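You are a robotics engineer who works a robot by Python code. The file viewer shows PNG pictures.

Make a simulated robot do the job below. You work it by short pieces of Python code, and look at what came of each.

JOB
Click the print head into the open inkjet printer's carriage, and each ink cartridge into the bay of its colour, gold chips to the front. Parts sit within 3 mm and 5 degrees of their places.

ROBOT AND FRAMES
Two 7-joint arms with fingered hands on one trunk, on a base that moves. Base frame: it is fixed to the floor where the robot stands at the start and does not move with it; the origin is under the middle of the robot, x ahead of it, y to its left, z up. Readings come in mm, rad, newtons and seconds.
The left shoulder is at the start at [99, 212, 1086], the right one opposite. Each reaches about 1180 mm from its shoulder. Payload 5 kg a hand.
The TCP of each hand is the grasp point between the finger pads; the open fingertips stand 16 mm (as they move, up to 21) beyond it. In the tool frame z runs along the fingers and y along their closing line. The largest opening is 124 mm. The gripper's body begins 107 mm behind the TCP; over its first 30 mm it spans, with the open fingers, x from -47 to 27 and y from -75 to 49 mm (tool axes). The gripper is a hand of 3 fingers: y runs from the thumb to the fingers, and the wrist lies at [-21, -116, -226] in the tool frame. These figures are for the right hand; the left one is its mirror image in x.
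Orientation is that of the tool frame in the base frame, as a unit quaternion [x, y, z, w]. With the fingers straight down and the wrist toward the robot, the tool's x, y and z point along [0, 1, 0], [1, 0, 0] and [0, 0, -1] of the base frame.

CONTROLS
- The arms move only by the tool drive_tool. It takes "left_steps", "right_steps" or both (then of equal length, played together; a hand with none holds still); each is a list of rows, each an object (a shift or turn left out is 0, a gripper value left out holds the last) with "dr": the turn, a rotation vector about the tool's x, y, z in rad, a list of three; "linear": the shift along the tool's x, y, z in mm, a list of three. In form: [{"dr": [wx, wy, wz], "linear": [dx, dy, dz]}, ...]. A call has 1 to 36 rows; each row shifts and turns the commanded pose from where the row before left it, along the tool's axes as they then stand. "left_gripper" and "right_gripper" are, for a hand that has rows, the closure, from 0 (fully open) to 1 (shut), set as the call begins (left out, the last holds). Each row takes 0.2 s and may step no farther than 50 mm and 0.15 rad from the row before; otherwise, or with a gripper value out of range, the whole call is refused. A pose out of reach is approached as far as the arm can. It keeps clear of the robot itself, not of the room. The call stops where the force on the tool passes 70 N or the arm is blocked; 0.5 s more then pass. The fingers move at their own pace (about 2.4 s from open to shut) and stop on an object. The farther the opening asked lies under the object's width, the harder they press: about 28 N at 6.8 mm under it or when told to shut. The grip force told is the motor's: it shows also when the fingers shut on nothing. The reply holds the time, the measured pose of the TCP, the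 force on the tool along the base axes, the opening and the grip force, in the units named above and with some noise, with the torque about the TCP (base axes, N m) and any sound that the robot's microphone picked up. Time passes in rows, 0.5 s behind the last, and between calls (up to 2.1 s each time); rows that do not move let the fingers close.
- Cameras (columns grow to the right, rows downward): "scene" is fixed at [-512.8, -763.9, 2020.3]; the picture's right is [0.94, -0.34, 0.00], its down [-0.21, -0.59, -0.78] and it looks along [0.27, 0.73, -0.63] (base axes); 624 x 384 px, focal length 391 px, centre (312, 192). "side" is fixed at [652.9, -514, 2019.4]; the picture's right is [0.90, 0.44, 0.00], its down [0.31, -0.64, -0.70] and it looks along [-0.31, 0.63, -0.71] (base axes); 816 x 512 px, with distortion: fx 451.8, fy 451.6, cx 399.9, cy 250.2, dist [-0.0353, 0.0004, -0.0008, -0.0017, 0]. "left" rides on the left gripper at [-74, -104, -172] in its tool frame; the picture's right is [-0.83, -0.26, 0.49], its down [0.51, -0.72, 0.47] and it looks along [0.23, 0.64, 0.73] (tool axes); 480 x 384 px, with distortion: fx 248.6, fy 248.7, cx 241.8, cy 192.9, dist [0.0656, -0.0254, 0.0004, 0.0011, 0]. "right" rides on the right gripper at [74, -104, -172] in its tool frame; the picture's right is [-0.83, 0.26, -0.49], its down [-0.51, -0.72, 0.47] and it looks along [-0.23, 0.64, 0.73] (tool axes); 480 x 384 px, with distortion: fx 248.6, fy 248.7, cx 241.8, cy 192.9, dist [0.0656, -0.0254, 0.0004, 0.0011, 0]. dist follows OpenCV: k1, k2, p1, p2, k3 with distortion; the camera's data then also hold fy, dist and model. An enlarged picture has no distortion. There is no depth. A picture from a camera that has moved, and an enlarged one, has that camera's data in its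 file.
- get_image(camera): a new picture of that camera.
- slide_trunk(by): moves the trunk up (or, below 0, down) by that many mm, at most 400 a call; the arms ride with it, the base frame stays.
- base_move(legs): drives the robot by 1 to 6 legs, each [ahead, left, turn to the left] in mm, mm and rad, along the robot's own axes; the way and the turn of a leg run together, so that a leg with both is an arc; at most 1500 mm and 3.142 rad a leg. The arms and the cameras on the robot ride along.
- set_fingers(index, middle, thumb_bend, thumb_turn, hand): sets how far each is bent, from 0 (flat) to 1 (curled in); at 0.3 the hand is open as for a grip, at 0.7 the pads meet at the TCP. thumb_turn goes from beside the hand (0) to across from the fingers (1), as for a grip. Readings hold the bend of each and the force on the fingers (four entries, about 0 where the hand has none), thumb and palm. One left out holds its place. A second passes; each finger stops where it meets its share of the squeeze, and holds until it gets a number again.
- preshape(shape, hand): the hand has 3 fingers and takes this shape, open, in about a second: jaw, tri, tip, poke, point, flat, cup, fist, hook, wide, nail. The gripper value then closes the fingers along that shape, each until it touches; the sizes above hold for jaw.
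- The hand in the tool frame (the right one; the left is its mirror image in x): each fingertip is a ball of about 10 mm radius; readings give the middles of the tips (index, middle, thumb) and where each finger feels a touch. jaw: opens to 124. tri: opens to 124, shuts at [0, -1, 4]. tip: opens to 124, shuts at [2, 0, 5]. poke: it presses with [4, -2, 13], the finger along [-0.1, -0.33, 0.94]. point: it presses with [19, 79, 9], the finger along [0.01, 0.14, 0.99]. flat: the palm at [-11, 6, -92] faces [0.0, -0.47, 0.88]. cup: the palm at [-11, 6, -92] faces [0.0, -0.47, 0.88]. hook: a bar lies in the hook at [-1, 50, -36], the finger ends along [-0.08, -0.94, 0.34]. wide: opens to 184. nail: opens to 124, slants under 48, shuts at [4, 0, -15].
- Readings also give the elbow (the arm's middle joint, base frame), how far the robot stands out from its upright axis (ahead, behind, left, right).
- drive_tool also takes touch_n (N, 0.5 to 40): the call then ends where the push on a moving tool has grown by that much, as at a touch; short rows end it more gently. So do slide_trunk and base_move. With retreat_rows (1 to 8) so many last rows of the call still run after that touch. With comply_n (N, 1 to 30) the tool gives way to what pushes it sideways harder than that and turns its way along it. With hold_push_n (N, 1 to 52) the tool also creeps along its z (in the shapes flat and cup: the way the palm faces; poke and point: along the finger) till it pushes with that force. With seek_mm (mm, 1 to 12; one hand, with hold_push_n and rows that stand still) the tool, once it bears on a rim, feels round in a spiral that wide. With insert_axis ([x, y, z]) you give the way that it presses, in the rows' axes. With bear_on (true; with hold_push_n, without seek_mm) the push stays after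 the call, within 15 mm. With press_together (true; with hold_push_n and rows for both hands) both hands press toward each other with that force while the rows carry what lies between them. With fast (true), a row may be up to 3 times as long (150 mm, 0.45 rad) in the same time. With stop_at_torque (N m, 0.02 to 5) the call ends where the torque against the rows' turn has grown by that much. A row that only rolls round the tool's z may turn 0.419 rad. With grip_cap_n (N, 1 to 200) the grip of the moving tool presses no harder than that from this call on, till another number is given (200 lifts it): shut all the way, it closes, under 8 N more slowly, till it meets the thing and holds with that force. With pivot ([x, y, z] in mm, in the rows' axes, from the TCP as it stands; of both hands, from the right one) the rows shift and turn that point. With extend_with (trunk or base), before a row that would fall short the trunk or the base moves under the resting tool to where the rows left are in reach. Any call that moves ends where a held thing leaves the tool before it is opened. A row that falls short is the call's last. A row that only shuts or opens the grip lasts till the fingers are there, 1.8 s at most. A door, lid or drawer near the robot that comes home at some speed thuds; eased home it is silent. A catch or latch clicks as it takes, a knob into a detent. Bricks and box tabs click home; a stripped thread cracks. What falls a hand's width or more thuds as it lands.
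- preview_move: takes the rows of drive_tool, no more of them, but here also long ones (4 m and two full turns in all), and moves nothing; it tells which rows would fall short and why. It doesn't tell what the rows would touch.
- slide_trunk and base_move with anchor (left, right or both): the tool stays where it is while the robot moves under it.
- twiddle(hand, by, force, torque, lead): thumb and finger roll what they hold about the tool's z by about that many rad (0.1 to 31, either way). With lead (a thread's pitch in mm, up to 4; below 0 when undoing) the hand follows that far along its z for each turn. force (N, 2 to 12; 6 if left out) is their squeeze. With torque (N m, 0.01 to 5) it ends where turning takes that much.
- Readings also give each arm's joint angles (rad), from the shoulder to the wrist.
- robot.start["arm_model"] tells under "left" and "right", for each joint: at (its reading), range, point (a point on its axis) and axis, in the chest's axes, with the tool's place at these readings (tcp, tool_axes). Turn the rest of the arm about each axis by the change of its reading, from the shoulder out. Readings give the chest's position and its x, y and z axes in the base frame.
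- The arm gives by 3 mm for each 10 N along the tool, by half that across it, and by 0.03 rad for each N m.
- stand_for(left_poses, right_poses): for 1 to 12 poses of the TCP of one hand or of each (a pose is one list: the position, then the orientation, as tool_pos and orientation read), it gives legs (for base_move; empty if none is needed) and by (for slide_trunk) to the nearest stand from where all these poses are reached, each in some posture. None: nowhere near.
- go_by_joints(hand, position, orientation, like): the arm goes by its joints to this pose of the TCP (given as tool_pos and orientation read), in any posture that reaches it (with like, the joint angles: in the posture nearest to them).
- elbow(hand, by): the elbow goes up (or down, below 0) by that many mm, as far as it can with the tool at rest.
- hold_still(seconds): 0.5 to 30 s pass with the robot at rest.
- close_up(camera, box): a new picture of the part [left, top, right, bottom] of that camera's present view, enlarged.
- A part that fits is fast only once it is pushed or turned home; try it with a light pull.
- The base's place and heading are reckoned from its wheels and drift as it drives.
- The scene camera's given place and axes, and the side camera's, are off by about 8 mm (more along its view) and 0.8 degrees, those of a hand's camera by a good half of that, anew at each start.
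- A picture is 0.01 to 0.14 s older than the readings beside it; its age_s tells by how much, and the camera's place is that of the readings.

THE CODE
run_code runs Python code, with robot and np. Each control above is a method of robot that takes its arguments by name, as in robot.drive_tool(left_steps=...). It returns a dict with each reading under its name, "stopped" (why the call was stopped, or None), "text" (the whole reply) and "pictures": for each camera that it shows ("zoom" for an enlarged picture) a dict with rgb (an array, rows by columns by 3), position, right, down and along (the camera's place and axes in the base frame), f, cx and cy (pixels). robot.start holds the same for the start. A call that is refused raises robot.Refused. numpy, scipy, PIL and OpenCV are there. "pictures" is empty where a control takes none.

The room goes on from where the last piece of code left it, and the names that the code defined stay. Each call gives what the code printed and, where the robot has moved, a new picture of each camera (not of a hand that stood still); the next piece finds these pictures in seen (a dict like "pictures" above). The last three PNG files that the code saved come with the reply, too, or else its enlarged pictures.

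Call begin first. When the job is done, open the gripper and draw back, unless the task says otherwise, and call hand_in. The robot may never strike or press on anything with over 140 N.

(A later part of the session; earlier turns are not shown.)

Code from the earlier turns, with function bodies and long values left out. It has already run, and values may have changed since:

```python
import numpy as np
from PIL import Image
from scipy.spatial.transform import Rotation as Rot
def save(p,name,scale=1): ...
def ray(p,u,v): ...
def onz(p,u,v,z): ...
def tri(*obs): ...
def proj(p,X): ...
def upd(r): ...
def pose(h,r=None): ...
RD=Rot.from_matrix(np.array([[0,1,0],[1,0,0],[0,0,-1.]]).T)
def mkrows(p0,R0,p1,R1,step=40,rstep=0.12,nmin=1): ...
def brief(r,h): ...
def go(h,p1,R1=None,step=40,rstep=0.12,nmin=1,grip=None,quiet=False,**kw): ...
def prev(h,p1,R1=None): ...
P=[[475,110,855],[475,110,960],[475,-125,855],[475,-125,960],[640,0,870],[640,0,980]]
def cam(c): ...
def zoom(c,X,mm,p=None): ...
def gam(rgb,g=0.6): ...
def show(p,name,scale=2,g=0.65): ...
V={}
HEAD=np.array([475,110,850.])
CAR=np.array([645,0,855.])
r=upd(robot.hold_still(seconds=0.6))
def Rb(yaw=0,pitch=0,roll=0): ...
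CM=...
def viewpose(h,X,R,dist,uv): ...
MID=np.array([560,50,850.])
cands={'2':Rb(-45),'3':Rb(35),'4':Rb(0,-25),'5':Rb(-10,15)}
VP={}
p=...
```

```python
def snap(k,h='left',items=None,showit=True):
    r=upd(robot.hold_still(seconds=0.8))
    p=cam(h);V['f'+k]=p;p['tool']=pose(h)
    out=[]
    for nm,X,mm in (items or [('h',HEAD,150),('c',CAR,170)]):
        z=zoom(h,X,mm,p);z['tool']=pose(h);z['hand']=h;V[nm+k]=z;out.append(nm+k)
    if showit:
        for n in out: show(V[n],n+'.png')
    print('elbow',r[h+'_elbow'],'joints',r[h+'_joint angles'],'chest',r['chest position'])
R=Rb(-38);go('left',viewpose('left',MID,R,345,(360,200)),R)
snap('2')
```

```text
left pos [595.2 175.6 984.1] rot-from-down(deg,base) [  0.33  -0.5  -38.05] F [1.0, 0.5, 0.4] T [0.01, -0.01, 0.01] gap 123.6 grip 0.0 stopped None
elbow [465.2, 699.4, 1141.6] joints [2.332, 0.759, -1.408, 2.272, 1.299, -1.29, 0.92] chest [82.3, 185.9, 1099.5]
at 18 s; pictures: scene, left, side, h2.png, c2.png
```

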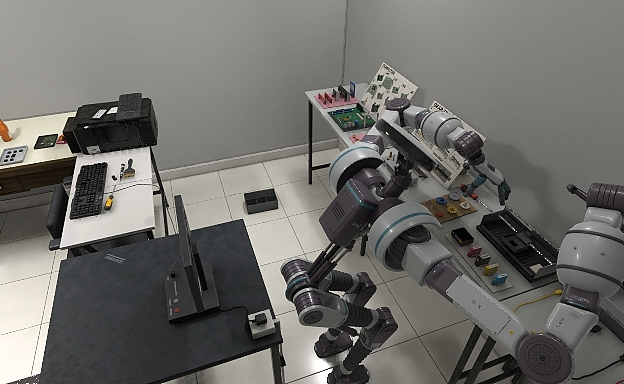

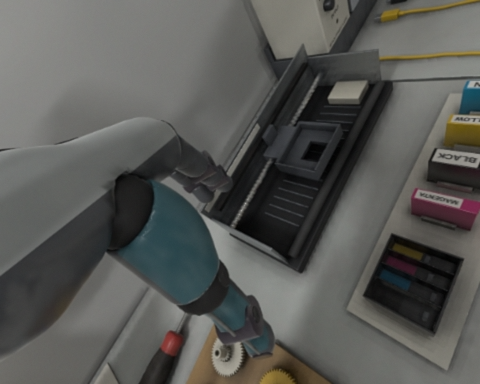

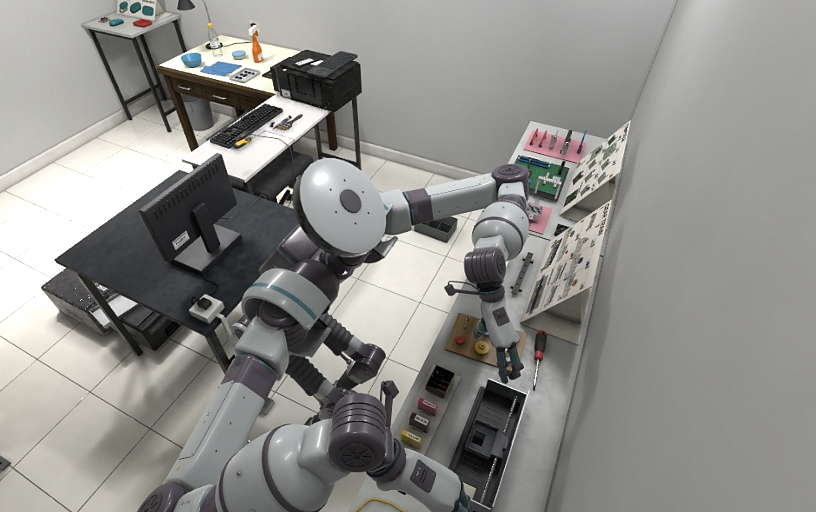

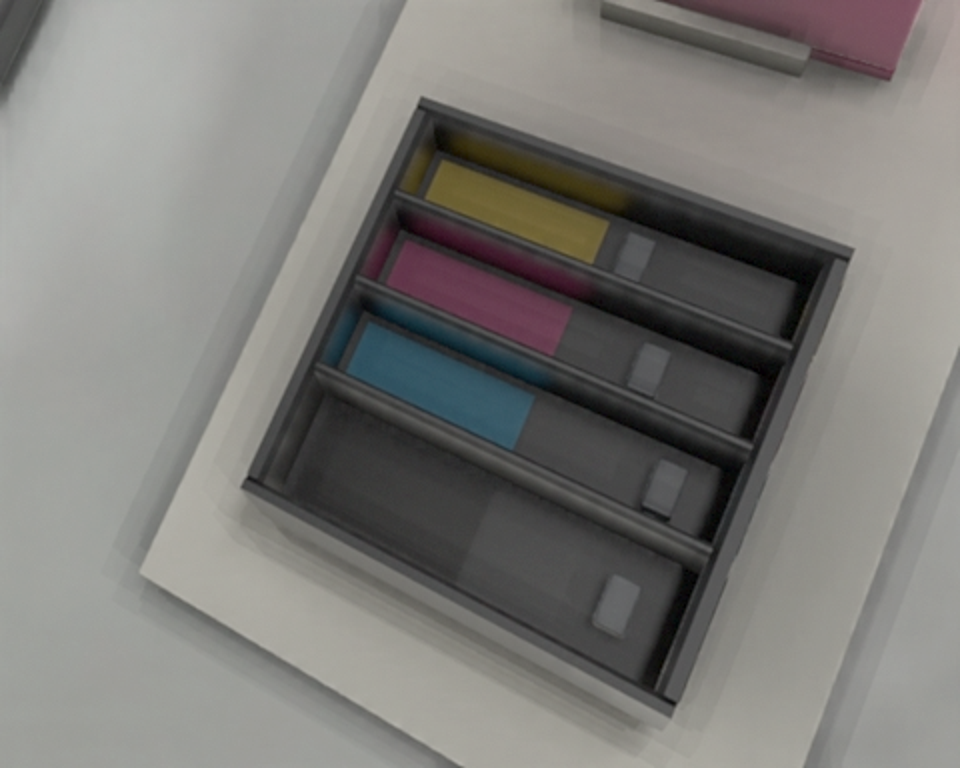

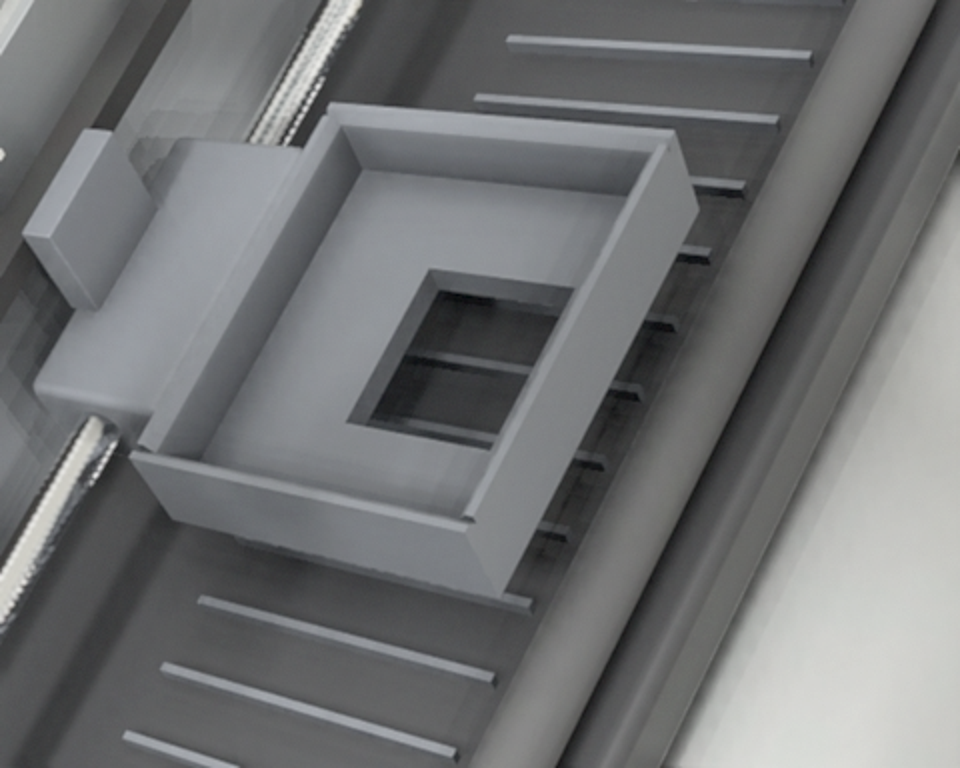

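```python
R=Rb(35);p=viewpose('left',MID,R,345,(360,200));prev('left',p,R);go('left',p,R)
snap('3')
```

```text
every row is in reach
left fingertips at the last pose, as now bent (base frame): [[513.0, 152.0, 979.0], [499.0, 173.0, 978.0], [391.0, 77.0, 981.0]]
left pos [448.1 117.1 983.3] rot-from-down(deg,base) [-0.08  0.08 34.82] F [-0.2, -0.1, -0.9] T [-0.01, -0.01, 0.02] gap 123.6 grip 0.1 stopped None
elbow [514.8, 462.3, 1318.6] joints [2.704, 0.215, -1.609, 2.342, 1.698, -1.864, 2.67] chest [81.0, 186.2, 1102.6]
at 22 s; pictures: scene, left, side, h3.png, c3.png
```

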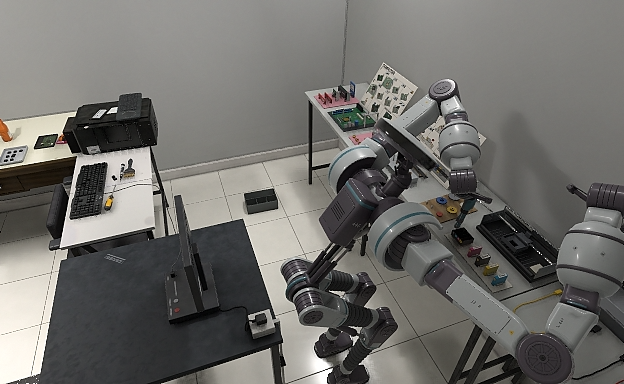

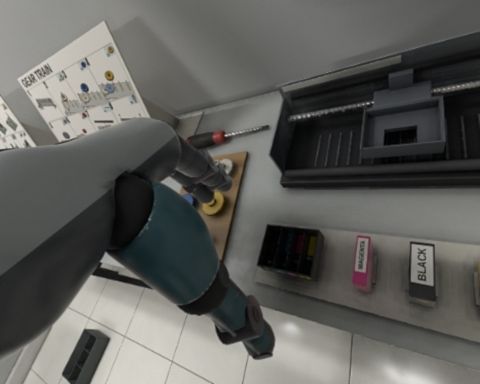

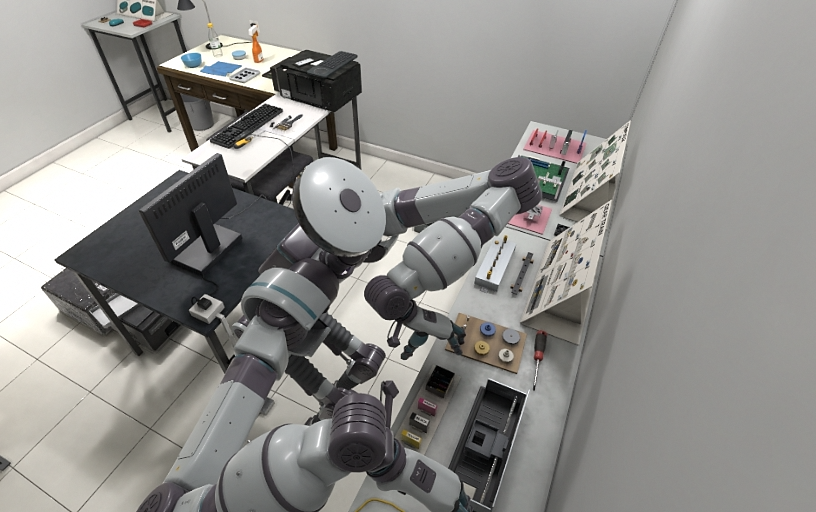

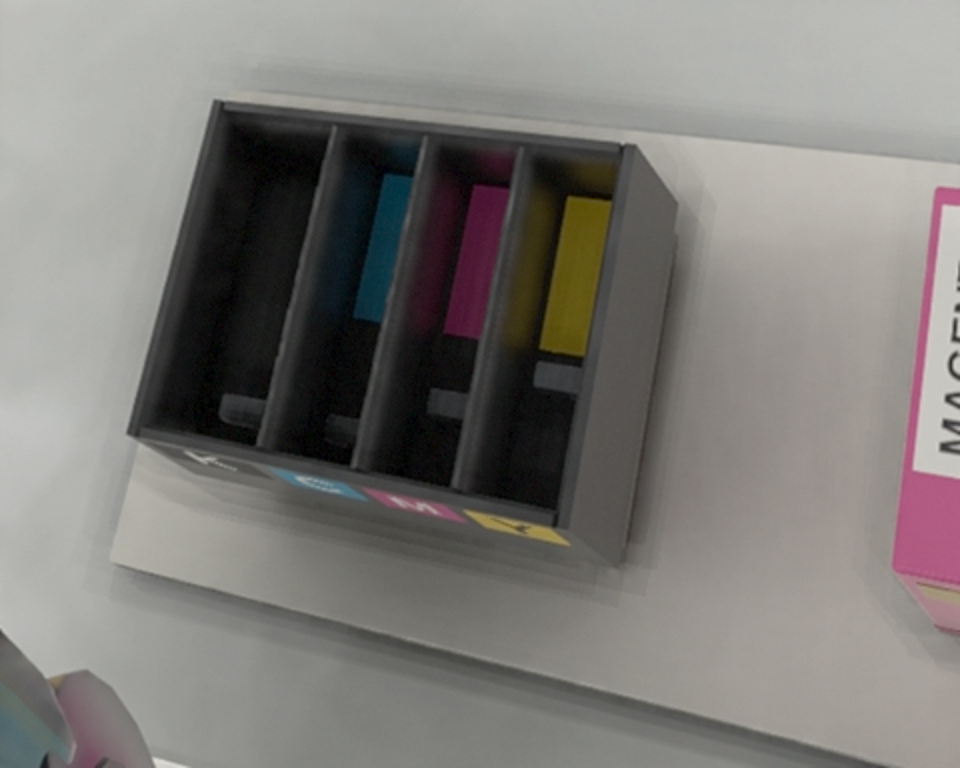

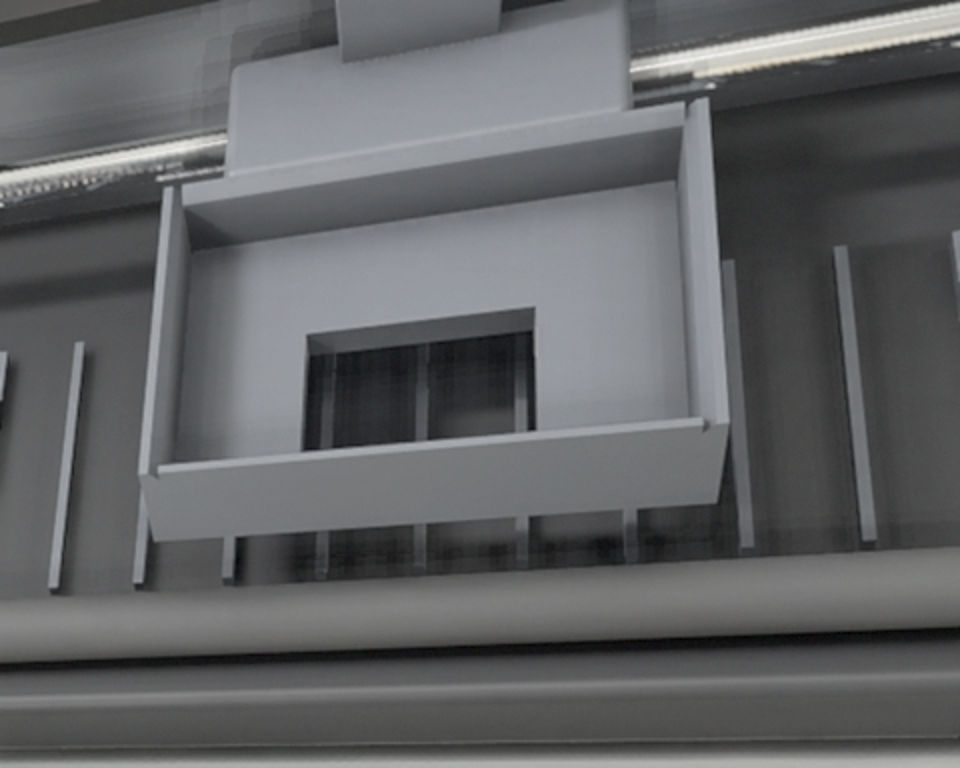

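```python
R=Rb(-10,18);p=viewpose('left',MID,R,345,(360,200));print(p);prev('left',p,R);go('left',p,R)
snap('4')
```

```text
[573.60484216 170.17460684 991.93378756]
every row is in reach
left fingertips at the last pose, as now bent (base frame): [[639.0, 152.0, 965.0], [644.0, 176.0, 964.0], [507.0, 184.0, 1012.0]]
left pos [575.5 170.9 993.2] rot-from-down(deg,base) [  1.71  18.17 -10.18] F [-0.5, -1.2, 0.1] T [0.01, -0.01, -0.02] gap 123.6 grip 0.1 stopped None
elbow [497.2, 639.7, 1212.2] joints [2.492, 0.607, -1.527, 2.136, 1.564, -1.552, 1.367] chest [81.0, 186.3, 1102.4]
at 25 s; pictures: scene, left, side, h4.png, c4.png
```

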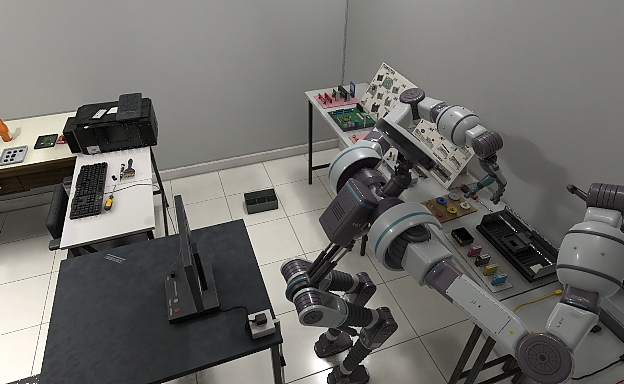

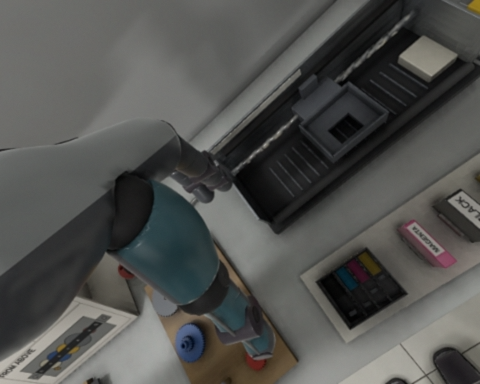

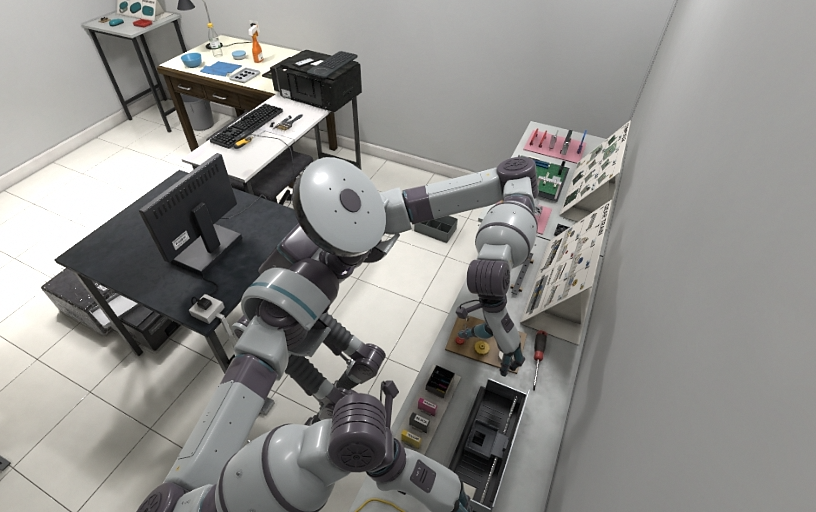

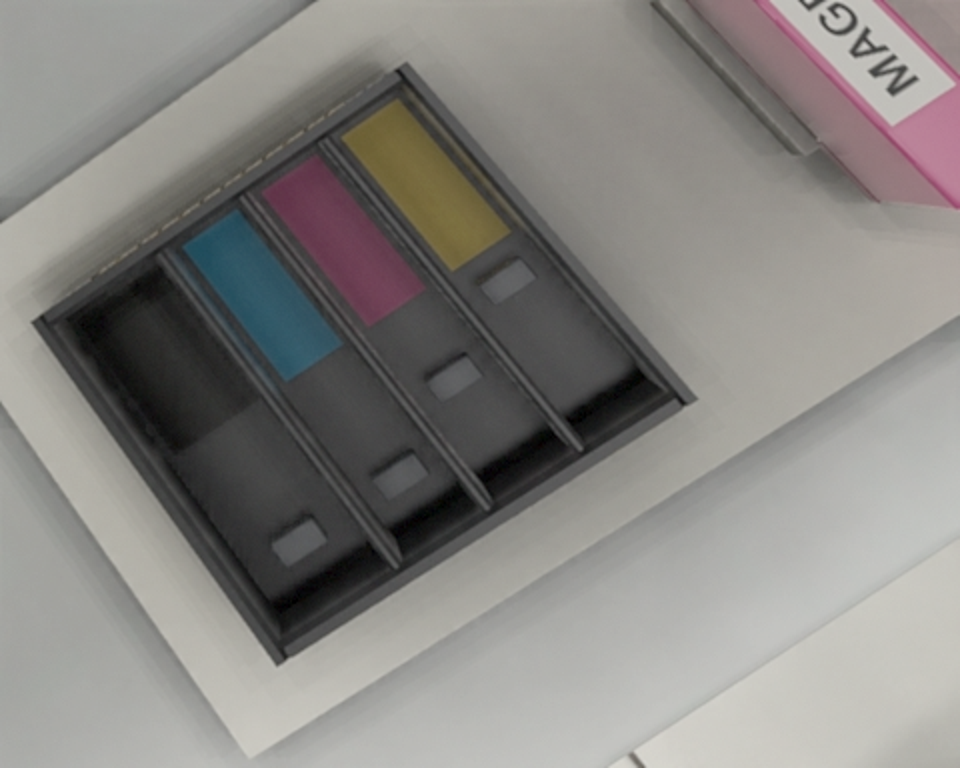

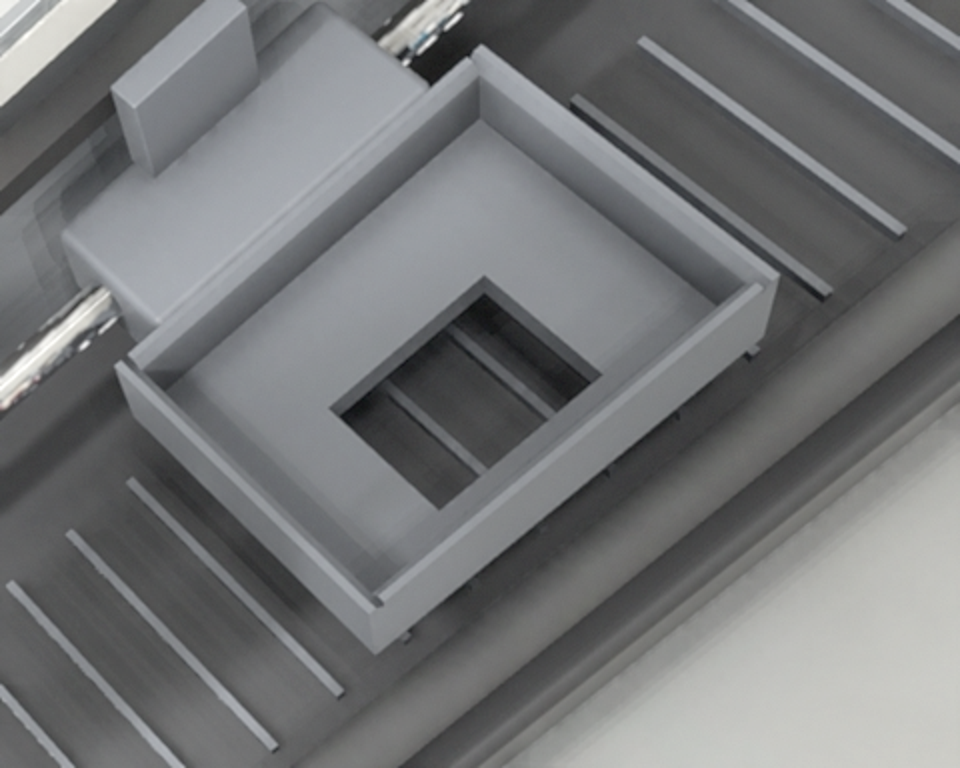

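```python
go('left',[520,40,980],RD)
snap('5',items=[('c',CAR,170),('m',[478,5,850],150),('y',[478,-95,850],150)])
```

```text
left pos [521.8  37.7 978.7] rot-from-down(deg,base) [0.16 0.   0.08] F [0.1, 0.0, 0.3] T [-0.02, -0.01, 0.02] gap 123.6 grip 0.2 stopped None
elbow [539.5, 476.8, 1269.2] joints [2.585, 0.243, -1.595, 2.229, 1.319, -1.662, 1.983] chest [81.0, 186.2, 1102.3]
at 28 s; pictures: scene, left, side, c5.png, m5.png, y5.png
```

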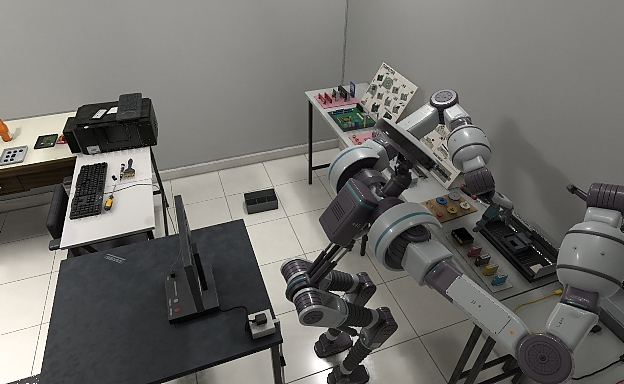

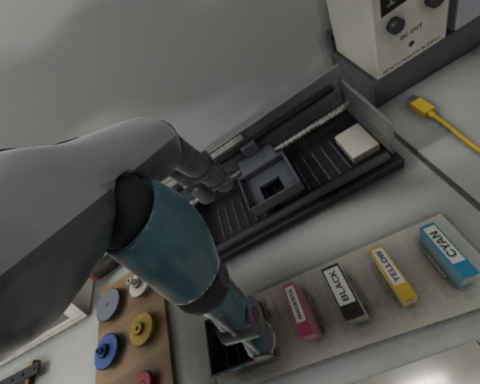

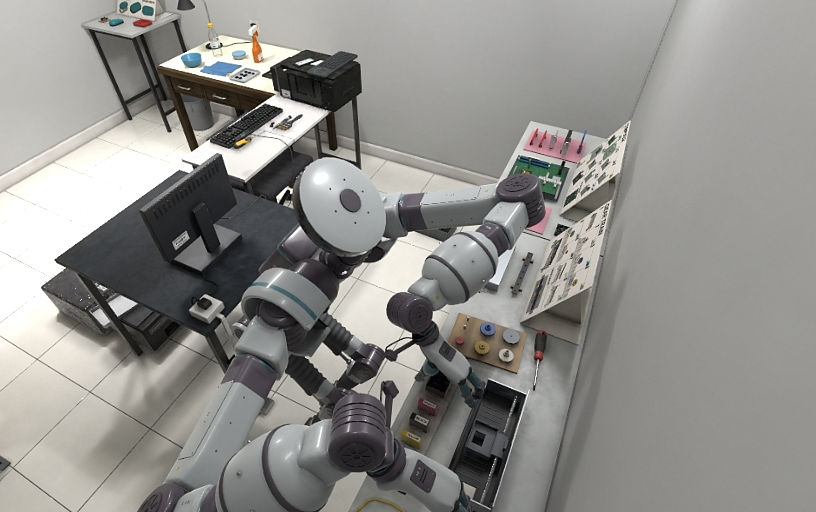

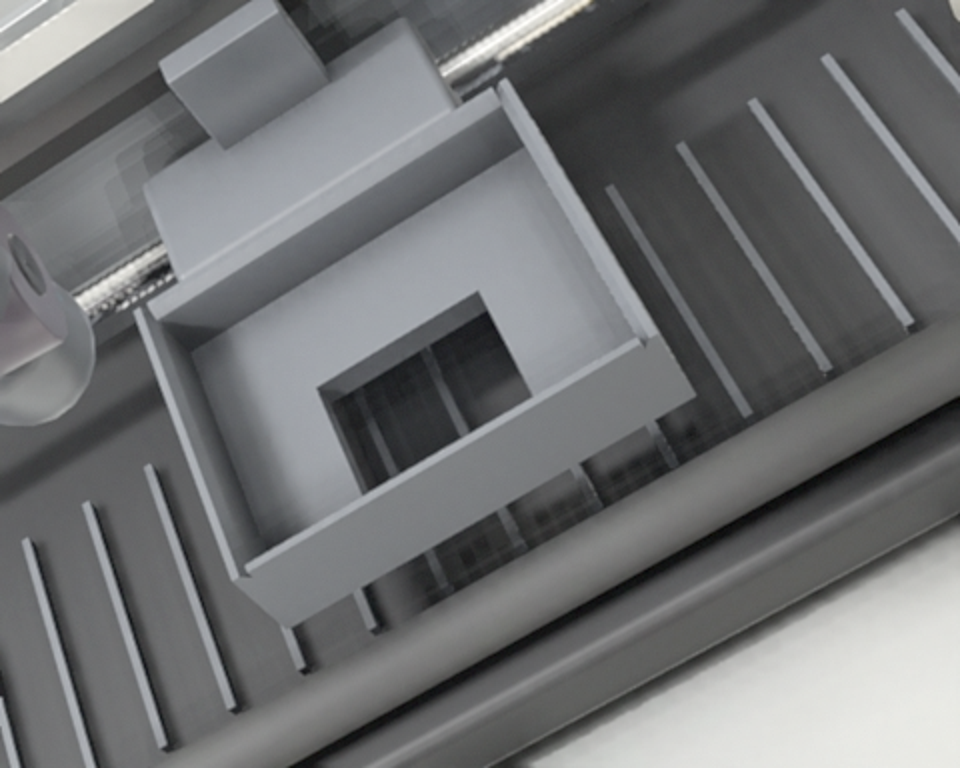

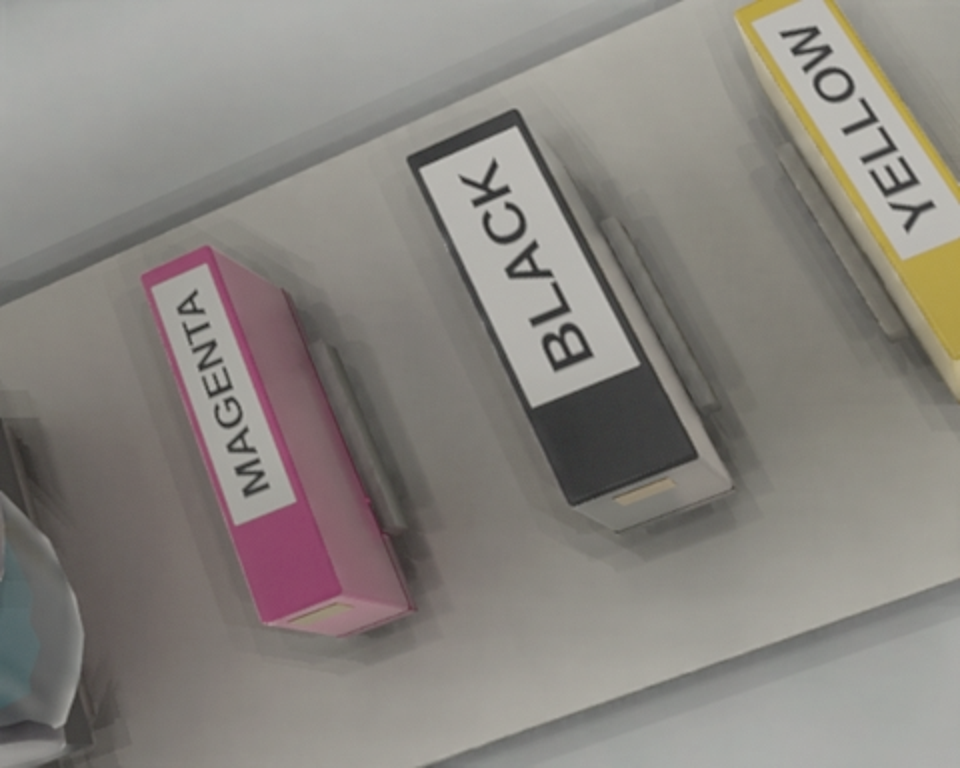

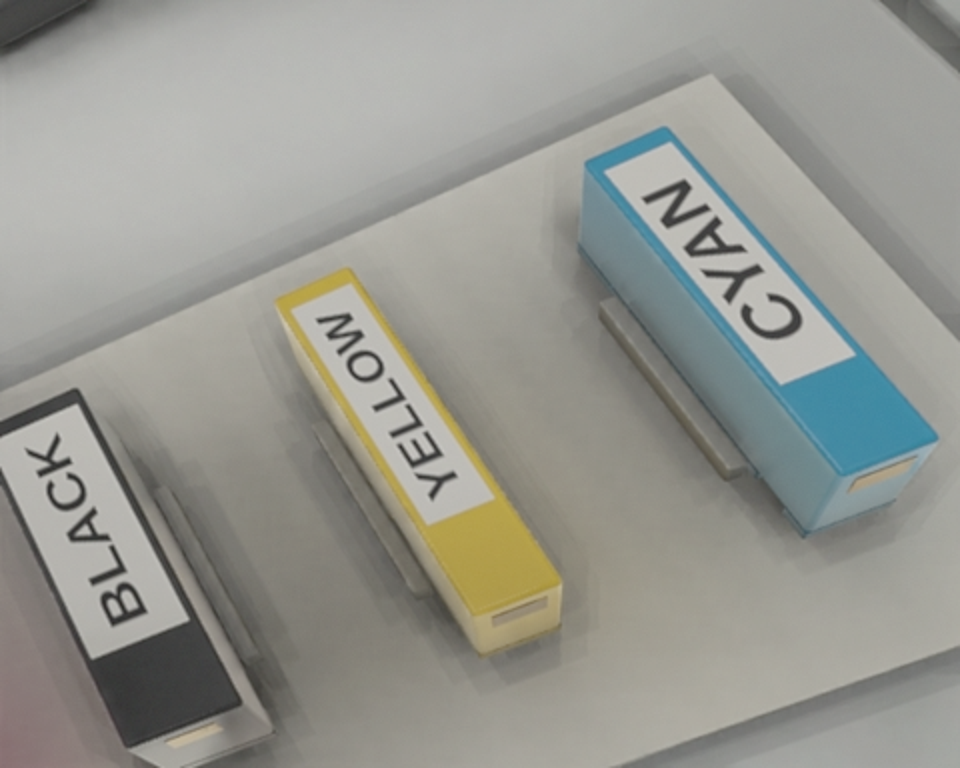

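```python
from scipy.optimize import least_squares
OBS={
'c1':dict(cBL=(103,311),cBR=(515,54),cFR=(771,256),cFL=(293,537),iBR=(519,133),oBL=(312,377),oBR=(493,268),bFL=(311,607),bFR=(774,341),tab=(181,156)),
'c2':dict(cBL=(131,454),cBR=(331,103),cFR=(674,130),cFL=(466,531),iBR=(362,169),oBL=(346,423),oBR=(429,269),bFL=(502,596),bFR=(699,209),tab=(96,310)),
'c3':dict(cBL=(164,187),cBR=(708,98),cFR=(727,424),cFL=(139,474),iBL=(191,251),iBR=(677,181),oBL=(307,335),oBR=(535,307),bFL=(155,541),bFR=(718,503),tab=(343,62)),
'c4':dict(cBL=(116,365),cBR=(481,44),cFR=(779,275),cFL=(370,612),iBR=(481,119),oBL=(329,408),oBR=(485,275),bFL=(376,654),bFR=(765,338),tab=(156,175)),
'c5':dict(cBL=(135,310),cBR=(506,79),cFR=(660,334),cFL=(233,581),iBL=(192,352),iBR=(525,148),oBL=(317,387),oBR=(479,291),bFL=(288,628),bFR=(696,396),tab=(224,150)),
'h1':dict(hBL=(59,243),hBR=(459,60),hFR=(684,420),hFL=(207,603),yBL=(404,148),yBR=(467,123),yFR=(551,265),yFL=(486,292),kBL=(232,226),kFL=(300,369),kFR=(361,344),tBL=(5,251),mlFL=(925,173)),
'h2':dict(hBL=(241,487),hBR=(422,97),hFR=(854,250),hFL=(671,716),yBR=(442,160),yFR=(608,222),kFR=(534,394),tBL=(140,573)),
'h3':dict(hBL=(215,100),hBR=(635,145),hFR=(570,529),hFL=(127,434),yBL=(566,196),yFL=(540,351),kFL=(355,318),tFL=(110,562),mlFL=(913,471),mlBL=(942,204)),
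'h4':dict(hBL=(32,320),hBR=(406,63),hFR=(697,401),hFL=(278,666),yBL=(342,137),yBR=(398,99),yFR=(511,232),yFL=(452,270),kBL=(183,246),kFL=(285,381),kFR=(343,344),tFL=(250,757),mlFL=(891,126),mlFR=(955,84)),
'm5':dict(mlFL=(236,525),mlFR=(297,502),mlBL=(151,288)),
}
CAL={'left':np.zeros(6),'right':np.zeros(6)}
def corr(p,c=None,h=None):
    if c is None: c=CAL[h or p.get('hand','left')]
    A=np.array([p['right'],p['down'],p['along']],float).T
    U,_,Vt=np.linalg.svd(A);A=U@Vt
    A2=A@Rot.from_rotvec(c[3:6]).as_matrix()
    q=dict(p);q['position']=np.array(p['position'])+A@c[:3];q['right'],q['down'],q['along']=A2.T
    return q
def px(uv,s=2): return (np.array(uv,float)+0.5)/s-0.5
def bundle(OBS,pervw=True):
    names=sorted({n for o in OBS.values() for n in o if sum(n in oo for oo in OBS.values())>1})
    vws=sorted({k[1:] for k in OBS})
    X0=np.array([tri(*[(V[k],*px(o[n])) for k,o in OBS.items() if n in o])[0] for n in names])
    def unpack(x): return {'left':x[:6],'right':x[6:12]},x[12:12+6*len(vws)].reshape(-1,6),x[12+6*len(vws):].reshape(-1,3)
    def res(x,det=False):
        c,dv,X=unpack(x);out=[];D={}
        for k,o in OBS.items():
            p=corr(V[k],c[V[k].get('hand','left')]+dv[vws.index(k[1:])])
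            for n,uv in o.items():
                if n in names:
                    e=proj(p,X[names.index(n)])-px(uv);out+=list(e/0.6);D[k,n]=e
        if det:return D
        for h in c: out+=list(c[h][:3]/4)+list(c[h][3:]/0.008)
        out+=list((dv[:,:3]/0.25).ravel())+list((dv[:,3:]/0.0006).ravel())
        return np.array(out)
    s=least_squares(res,np.r_[np.zeros(12+6*len(vws)),X0.ravel()],x_scale='jac',loss='soft_l1',f_scale=2)
    c,dv,X=unpack(s.x);D=res(s.x,True)
    cov=np.linalg.inv(s.jac.T@s.jac);sd=np.sqrt(np.diag(cov))
    print('cal',{h:np.r_[c[h][:3],np.degrees(c[h][3:])].round(2) for h in c},'sd',sd[:3].round(2),np.degrees(sd[3:6]).round(2),'pt sd',sd[-3:].round(2))
    print('rms px',np.sqrt(np.mean([e@e for e in D.values()])),'worst',sorted([(round(float(np.linalg.norm(e)),1),k) for k,e in D.items()])[-4:])
    print('per view',{v:np.r_[d[:3],np.degrees(d[3:])].round(2).tolist() for v,d in zip(vws,dv)})
    return c,dict(zip(names,X))
np.set_printoptions(suppress=True,linewidth=200)
CAL,PT=bundle(OBS)
for n,X in PT.items():print(n,X.round(1))
```

```text
cal {'left': array([ 3.  ,  1.29, -0.63,  0.14,  0.71,  0.39]), 'right': array([-0.,  0.,  0., -0.,  0., -0.])} sd [0.98 1.02 1.28] [0.14 0.12 0.16] pt sd [0.53 0.53 1.36]
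rms px 0.579049707667909 worst [(1.3, ('h1', 'kFR')), (1.3, ('h4', 'hFR')), (1.7, ('h3', 'hFR')), (2.0, ('c1', 'cFL'))]
per view {'1': [0.3, 0.43, 0.34, -0.1, -0.0, -0.03], '2': [0.07, 0.19, 0.26, 0.0, 0.02, 0.06], '3': [-0.3, -0.24, -0.34, 0.03, -0.01, -0.01], '4': [0.11, -0.05, -0.05, -0.02, 0.01, -0.02], '5': [-0.18, -0.26, -0.2, 0.04, -0.01, 0.01]}
bFL [612.   41.5 860.8]
bFR [611.1 -37.1 860.9]
cBL [676.   40.9 881.3]
cBR [675.9 -37.6 880.4]
cFL [612.   41.4 880.8]
cFR [611.4 -37.1 880.4]
hBL [514.9 154.5 859.6]
hBR [511.9  82.9 860.2]
hFL [457.3 156.6 860.2]
hFR [454.4  84.9 859.7]
iBL [676.7  38.6 862.6]
iBR [672.3 -34.3 866.7]
kBL [509.9 129.  843. ]
kFL [485.2 130.2 841.5]
kFR [484.6 119.2 843.3]
mlBL [504.8  39.2 865.1]
mlFL [468.7  40.4 865.2]
mlFR [468.2  30.4 865.1]
oBL [649.8  18.5 866.4]
oBR [649.4 -14.7 866.5]
tBL [531.6 172.9 820.4]
tFL [442.  175.9 820.5]
tab [699.1  13.1 881.1]
yBL [508.6  97.5 843.6]
yBR [508.2  86.6 842.3]
yFL [483.8  98.5 841.8]
yFR [483.4  87.7 842.3]
at 28 s; pictures: none, as the robot has not moved
```

```python
def T(*obs): return tri(*[(corr(V[k]),*px((u,v))) for k,u,v in obs])
def Z(k,u,v,z,s=2): return onz(corr(V[k]),*px((u,v),s),z).round(1)
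def vert(k,u,v,xy,s=2):
    o,d=ray(corr(V[k]),*px((u,v),s));t=((np.array(xy[:2])-o[:2])@d[:2])/(d[:2]@d[:2]);return (o+t*d).round(1)
print(T(('h1',690,447),('h3',622,563)), vert('h3',622,563,PT['hFR']),vert('h3',677,205,PT['hBR']))
for nm,k,pts in [('M','m5',[(142,275),(209,245),(343,594),(262,624)]),('K','m5',[(407,157),(516,109),(697,456),(570,505)]),('Y','y5',[(276,300),(348,267),(562,582),(474,616)]),('C','y5',[(585,163),(666,126),(938,437),(843,477)])]:
    Q=np.array([Z(k,*uv,865.1) for uv in pts]);print(nm,Q[:,:2].tolist(),Q.mean(0).round(1))
print('cart bottom',vert('m5',415,610,Z('m5',343,594,865.1)),vert('y5',805,535,Z('y5',843,477,865.1)))
a=robot.close_up(camera='scene',box=[448,222,488,250])['pictures']['zoom'];show(a,'a.png',1.5,0.5)
b=robot.close_up(camera='scene',box=[460,238,515,290])['pictures']['zoom'];show(b,'b.png',1.5,0.6)
```

```text
(array([455.6,  84.7, 831.3]), [0.1, 0.1]) [455.4  84.3 832.8] [511.9  82.9 832.5]
M [[506.7, 39.7], [506.3, 27.5], [454.9, 29.3], [455.5, 42.0]] [480.8  34.6 865.1]
K [[505.1, -7.0], [504.4, -25.1], [453.4, -23.2], [454.0, -5.0]] [479.2 -15.1 865.1]
Y [[503.1, -59.8], [502.8, -71.9], [451.5, -70.2], [451.9, -57.7]] [477.3 -64.9 865.1]
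C [[501.3, -109.4], [501.0, -121.8], [449.9, -120.0], [450.0, -107.6]] [ 475.6 -114.7  865.1]
cart bottom [454.9  29.3 824.6] [ 450.  -107.6  825. ]
at 28 s; pictures: a.png, b.png
```

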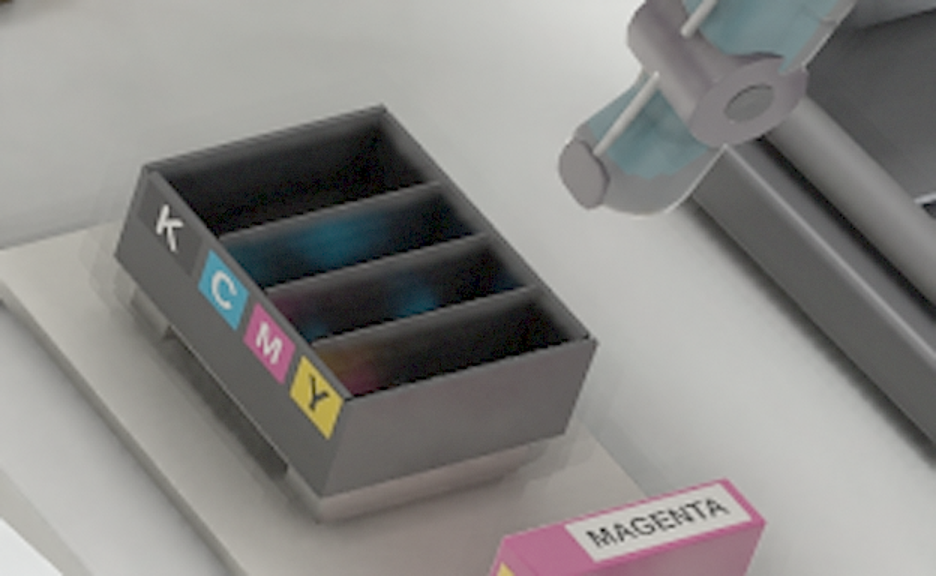

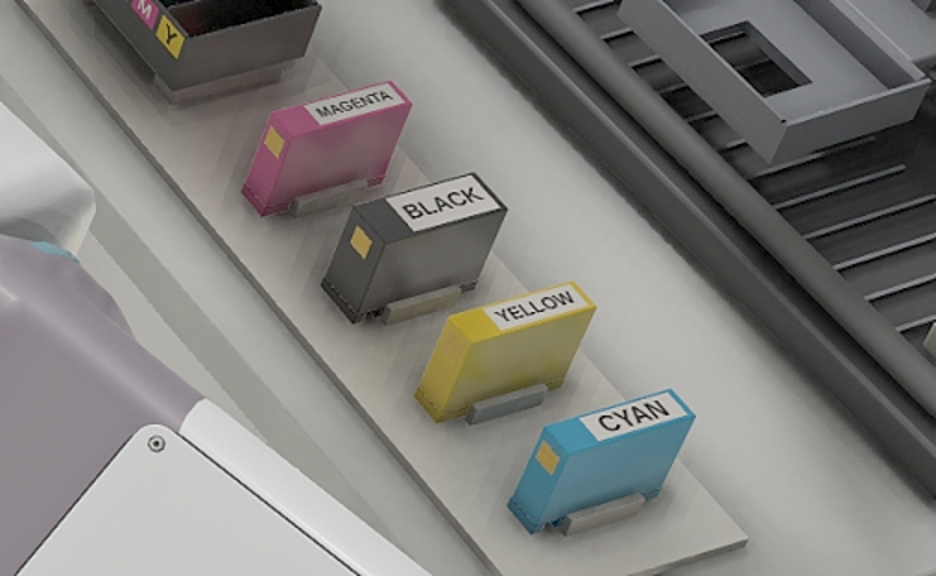

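```python
def grip(h,g,n=3,**kw):
    return upd(robot.drive_tool(**{h+'_steps':[{}]*n,h+'_gripper':g},**kw))
for g in (0.3,0.4,0.5,0.55,0.6):
    r=grip('left',g,4);print(g,r['left_finger_gap'],r['left_fingertips'],r['left_bend'])
r=upd(robot.preshape(shape='tip',hand='left'))
for g in (0.3,0.4,0.5,0.55,0.6,0.65):
    r=grip('left',g,4);print('tip',g,r['left_finger_gap'],r['left_fingertips'],r['left_bend'])
a=zoom('left',pose('left')[0],130);show(a,'a.png')
b=zoom('scene',pose('left')[0],200);show(b,'b.png',1.5)
```

```text
0.3 86.9 [[-7.9, 53.3, 5.3], [15.7, 52.7, 4.2], [0.5, -54.0, 3.6]] [0.42, 0.42, 0.42, 0.99]
0.4 74.9 [[-8.7, 45.4, 5.2], [15.4, 47.3, 4.6], [-0.2, -48.1, 4.1]] [0.46, 0.46, 0.46, 0.99]
0.5 62.2 [[-9.2, 40.7, 5.3], [15.0, 41.1, 5.0], [0.0, -41.7, 3.8]] [0.5, 0.5, 0.5, 1.0]
0.55 55.1 [[-8.0, 37.3, 5.3], [15.0, 36.9, 4.3], [0.0, -39.6, 3.5]] [0.52, 0.52, 0.52, 1.0]
0.6 50.6 [[-8.9, 33.9, 5.3], [15.1, 35.3, 5.0], [-0.3, -36.9, 3.6]] [0.54, 0.54, 0.53, 1.0]
tip 0.3 87.3 [[-0.8, 52.0, 5.4], [13.0, -4.5, -56.9], [-0.1, -53.8, 3.2]] [0.41, 0.93, 0.42, 0.99]
tip 0.4 74.3 [[0.1, 47.7, 5.2], [13.0, -4.5, -56.9], [-0.6, -48.1, 3.8]] [0.45, 0.93, 0.47, 1.0]
tip 0.5 60.2 [[0.0, 40.7, 4.7], [13.0, -4.5, -56.9], [-0.3, -41.3, 3.4]] [0.49, 0.93, 0.51, 1.0]
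tip 0.55 55.3 [[0.0, 37.6, 5.0], [13.0, -4.5, -56.9], [0.5, -38.9, 4.0]] [0.51, 0.93, 0.52, 1.0]
tip 0.6 48.8 [[-1.0, 35.0, 4.5], [13.0, -4.5, -56.9], [0.3, -35.9, 3.7]] [0.53, 0.93, 0.54, 1.0]
tip 0.65 44.5 [[-1.2, 31.4, 5.1], [13.3, -3.7, -55.9], [0.0, -33.7, 2.7]] [0.55, 0.93, 0.55, 1.0]
at 45 s; pictures: scene, left, side, a.png, b.png
```

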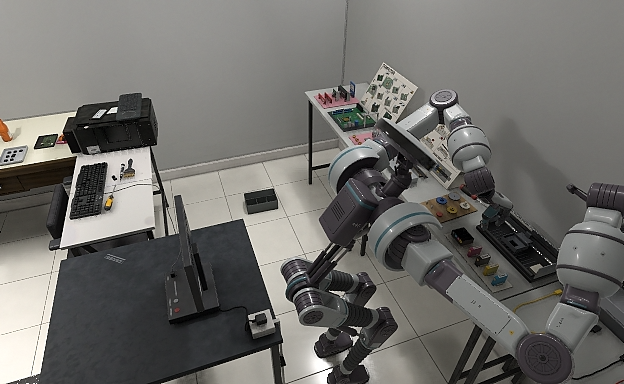

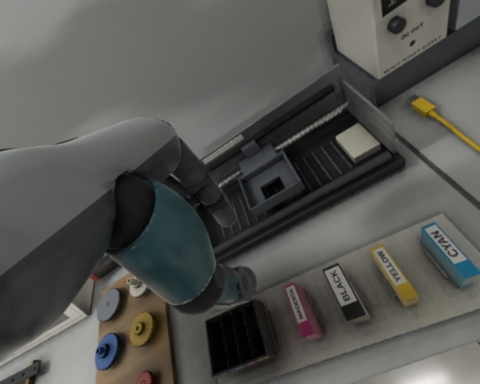

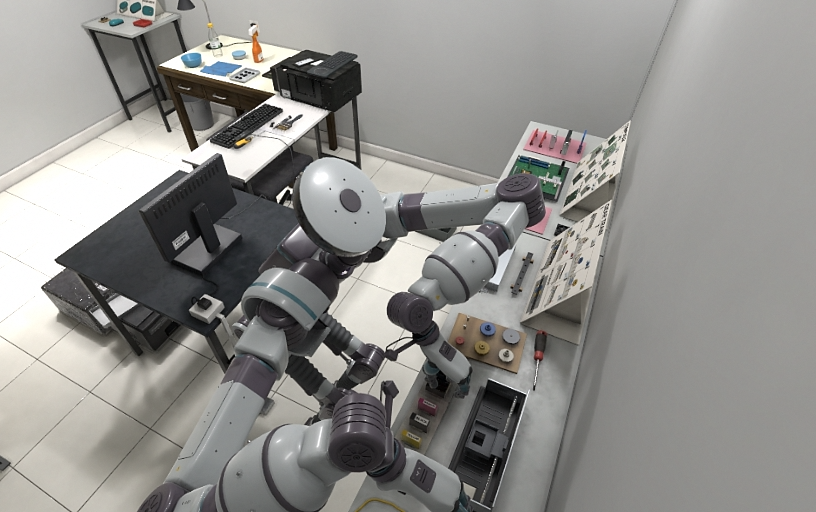

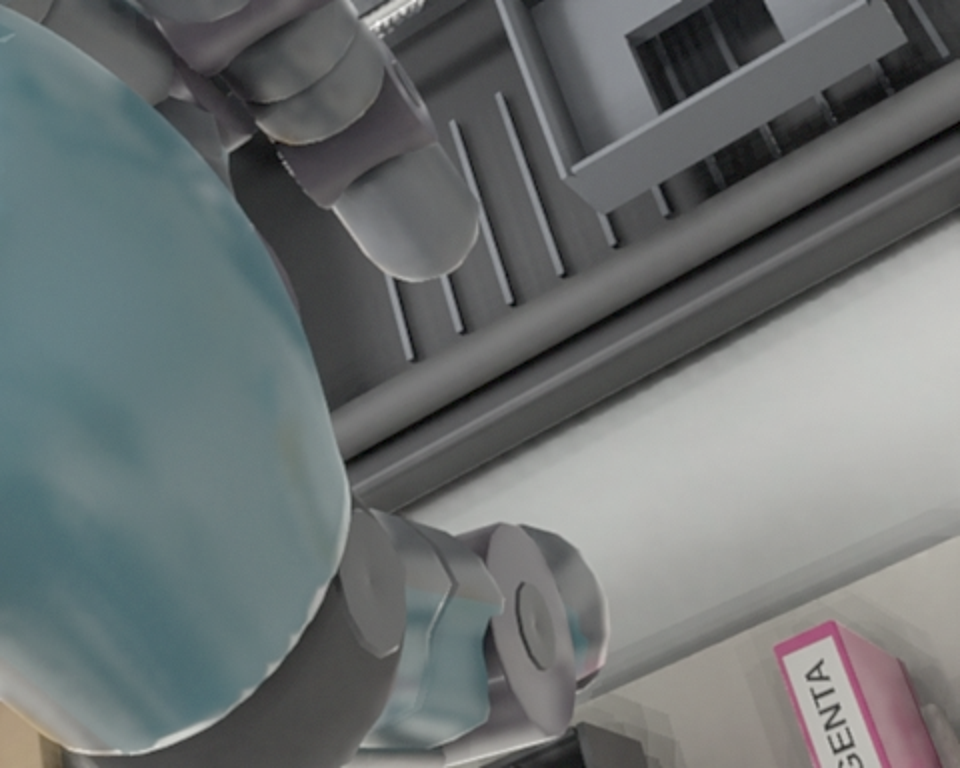

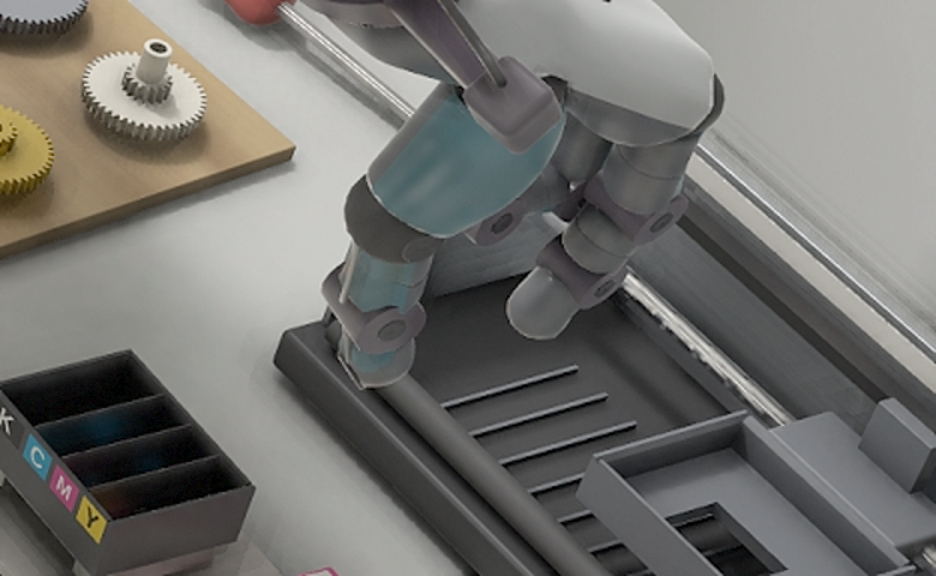

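```python
def still(t=0.5): return upd(robot.hold_still(seconds=t))
def fine(h,p1,R1,tol=0.35,it=4,step=40,verbose=True,**kw):
    p1=np.array(p1,float)
    for i in range(it):
        r=go(h,p1,R1,step=step,quiet=True,**kw)
        if r['stopped']: break
        r=still(0.5);p,R=pose(h)
        if np.linalg.norm(p-p1)<tol and (R.inv()*R1).magnitude()<0.004:break
    if verbose: print('it',i,end=' ');brief(r,h)
    return r
prev('right',[570,-420,1130],RD)
go('right',[570,-420,1130],RD)
upd(robot.preshape(shape='jaw',hand='left'));grip('left',0.33,4)
RH=Rb(-2.2)
fine('left',[485.1,118.9,900],RH,step=30)
for i in range(5):
    r=still(0.5);print(r['left_tool_pos'],r['left_orientation'],r['left_ft_force'],r['left_fingertips'])
snap('6',items=[('h',[484,120,850],130)])
```

```text
every row is in reach
right fingertips at the last pose, as now bent (base frame): [[640.0, -413.0, 1126.0], [641.0, -438.0, 1125.0], [497.0, -421.0, 1128.0]]
right pos [ 568.6 -420.8 1128.1] rot-from-down(deg,base) [ 0.    0.   -0.16] F [-0.3, 0.1, 0.6] T [0.0, 0.0, -0.02] gap 123.7 grip 0.1 stopped None
it 3 left pos [486.2 119.3 898.4] rot-from-down(deg,base) [ 0.16 -0.16 -2.11] F [-0.5, 0.1, -0.1] T [0.02, 0.03, 0.04] gap 81.8 grip 0.1 stopped None
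[486.1, 119.3, 898.5] [0.72, 0.694, 0.002, 0.0] [0.1, 0.0, -0.4] [[-7.2, 52.0, 5.3], [16.5, 50.5, 4.0], [0.0, -51.6, 3.4]]
[486.2, 119.3, 898.5] [0.72, 0.694, 0.002, 0.0] [0.1, 0.3, -0.6] [[-7.2, 52.0, 5.3], [16.5, 50.5, 4.0], [0.0, -51.6, 3.4]]
[486.1, 119.3, 898.5] [0.72, 0.694, 0.002, 0.0] [-0.6, -0.7, 0.2] [[-7.2, 52.0, 5.3], [16.5, 50.5, 4.0], [0.0, -51.6, 3.4]]
[486.1, 119.3, 898.5] [0.72, 0.694, 0.002, 0.0] [0.3, 0.4, 0.0] [[-7.2, 52.0, 5.3], [16.5, 50.5, 4.0], [0.0, -51.6, 3.4]]
[486.1, 119.3, 898.5] [0.72, 0.694, 0.002, 0.0] [-0.2, -0.2, 0.7] [[-7.2, 52.0, 5.3], [16.5, 50.5, 4.0], [0.0, -51.6, 3.4]]
elbow [536.8, 543.9, 1217.8] joints [2.512, 0.387, -1.707, 2.47, 1.162, -1.637, 2.061] chest [83.2, 185.7, 1097.5]
at 58 s; pictures: scene, right, left, side, h6.png
```

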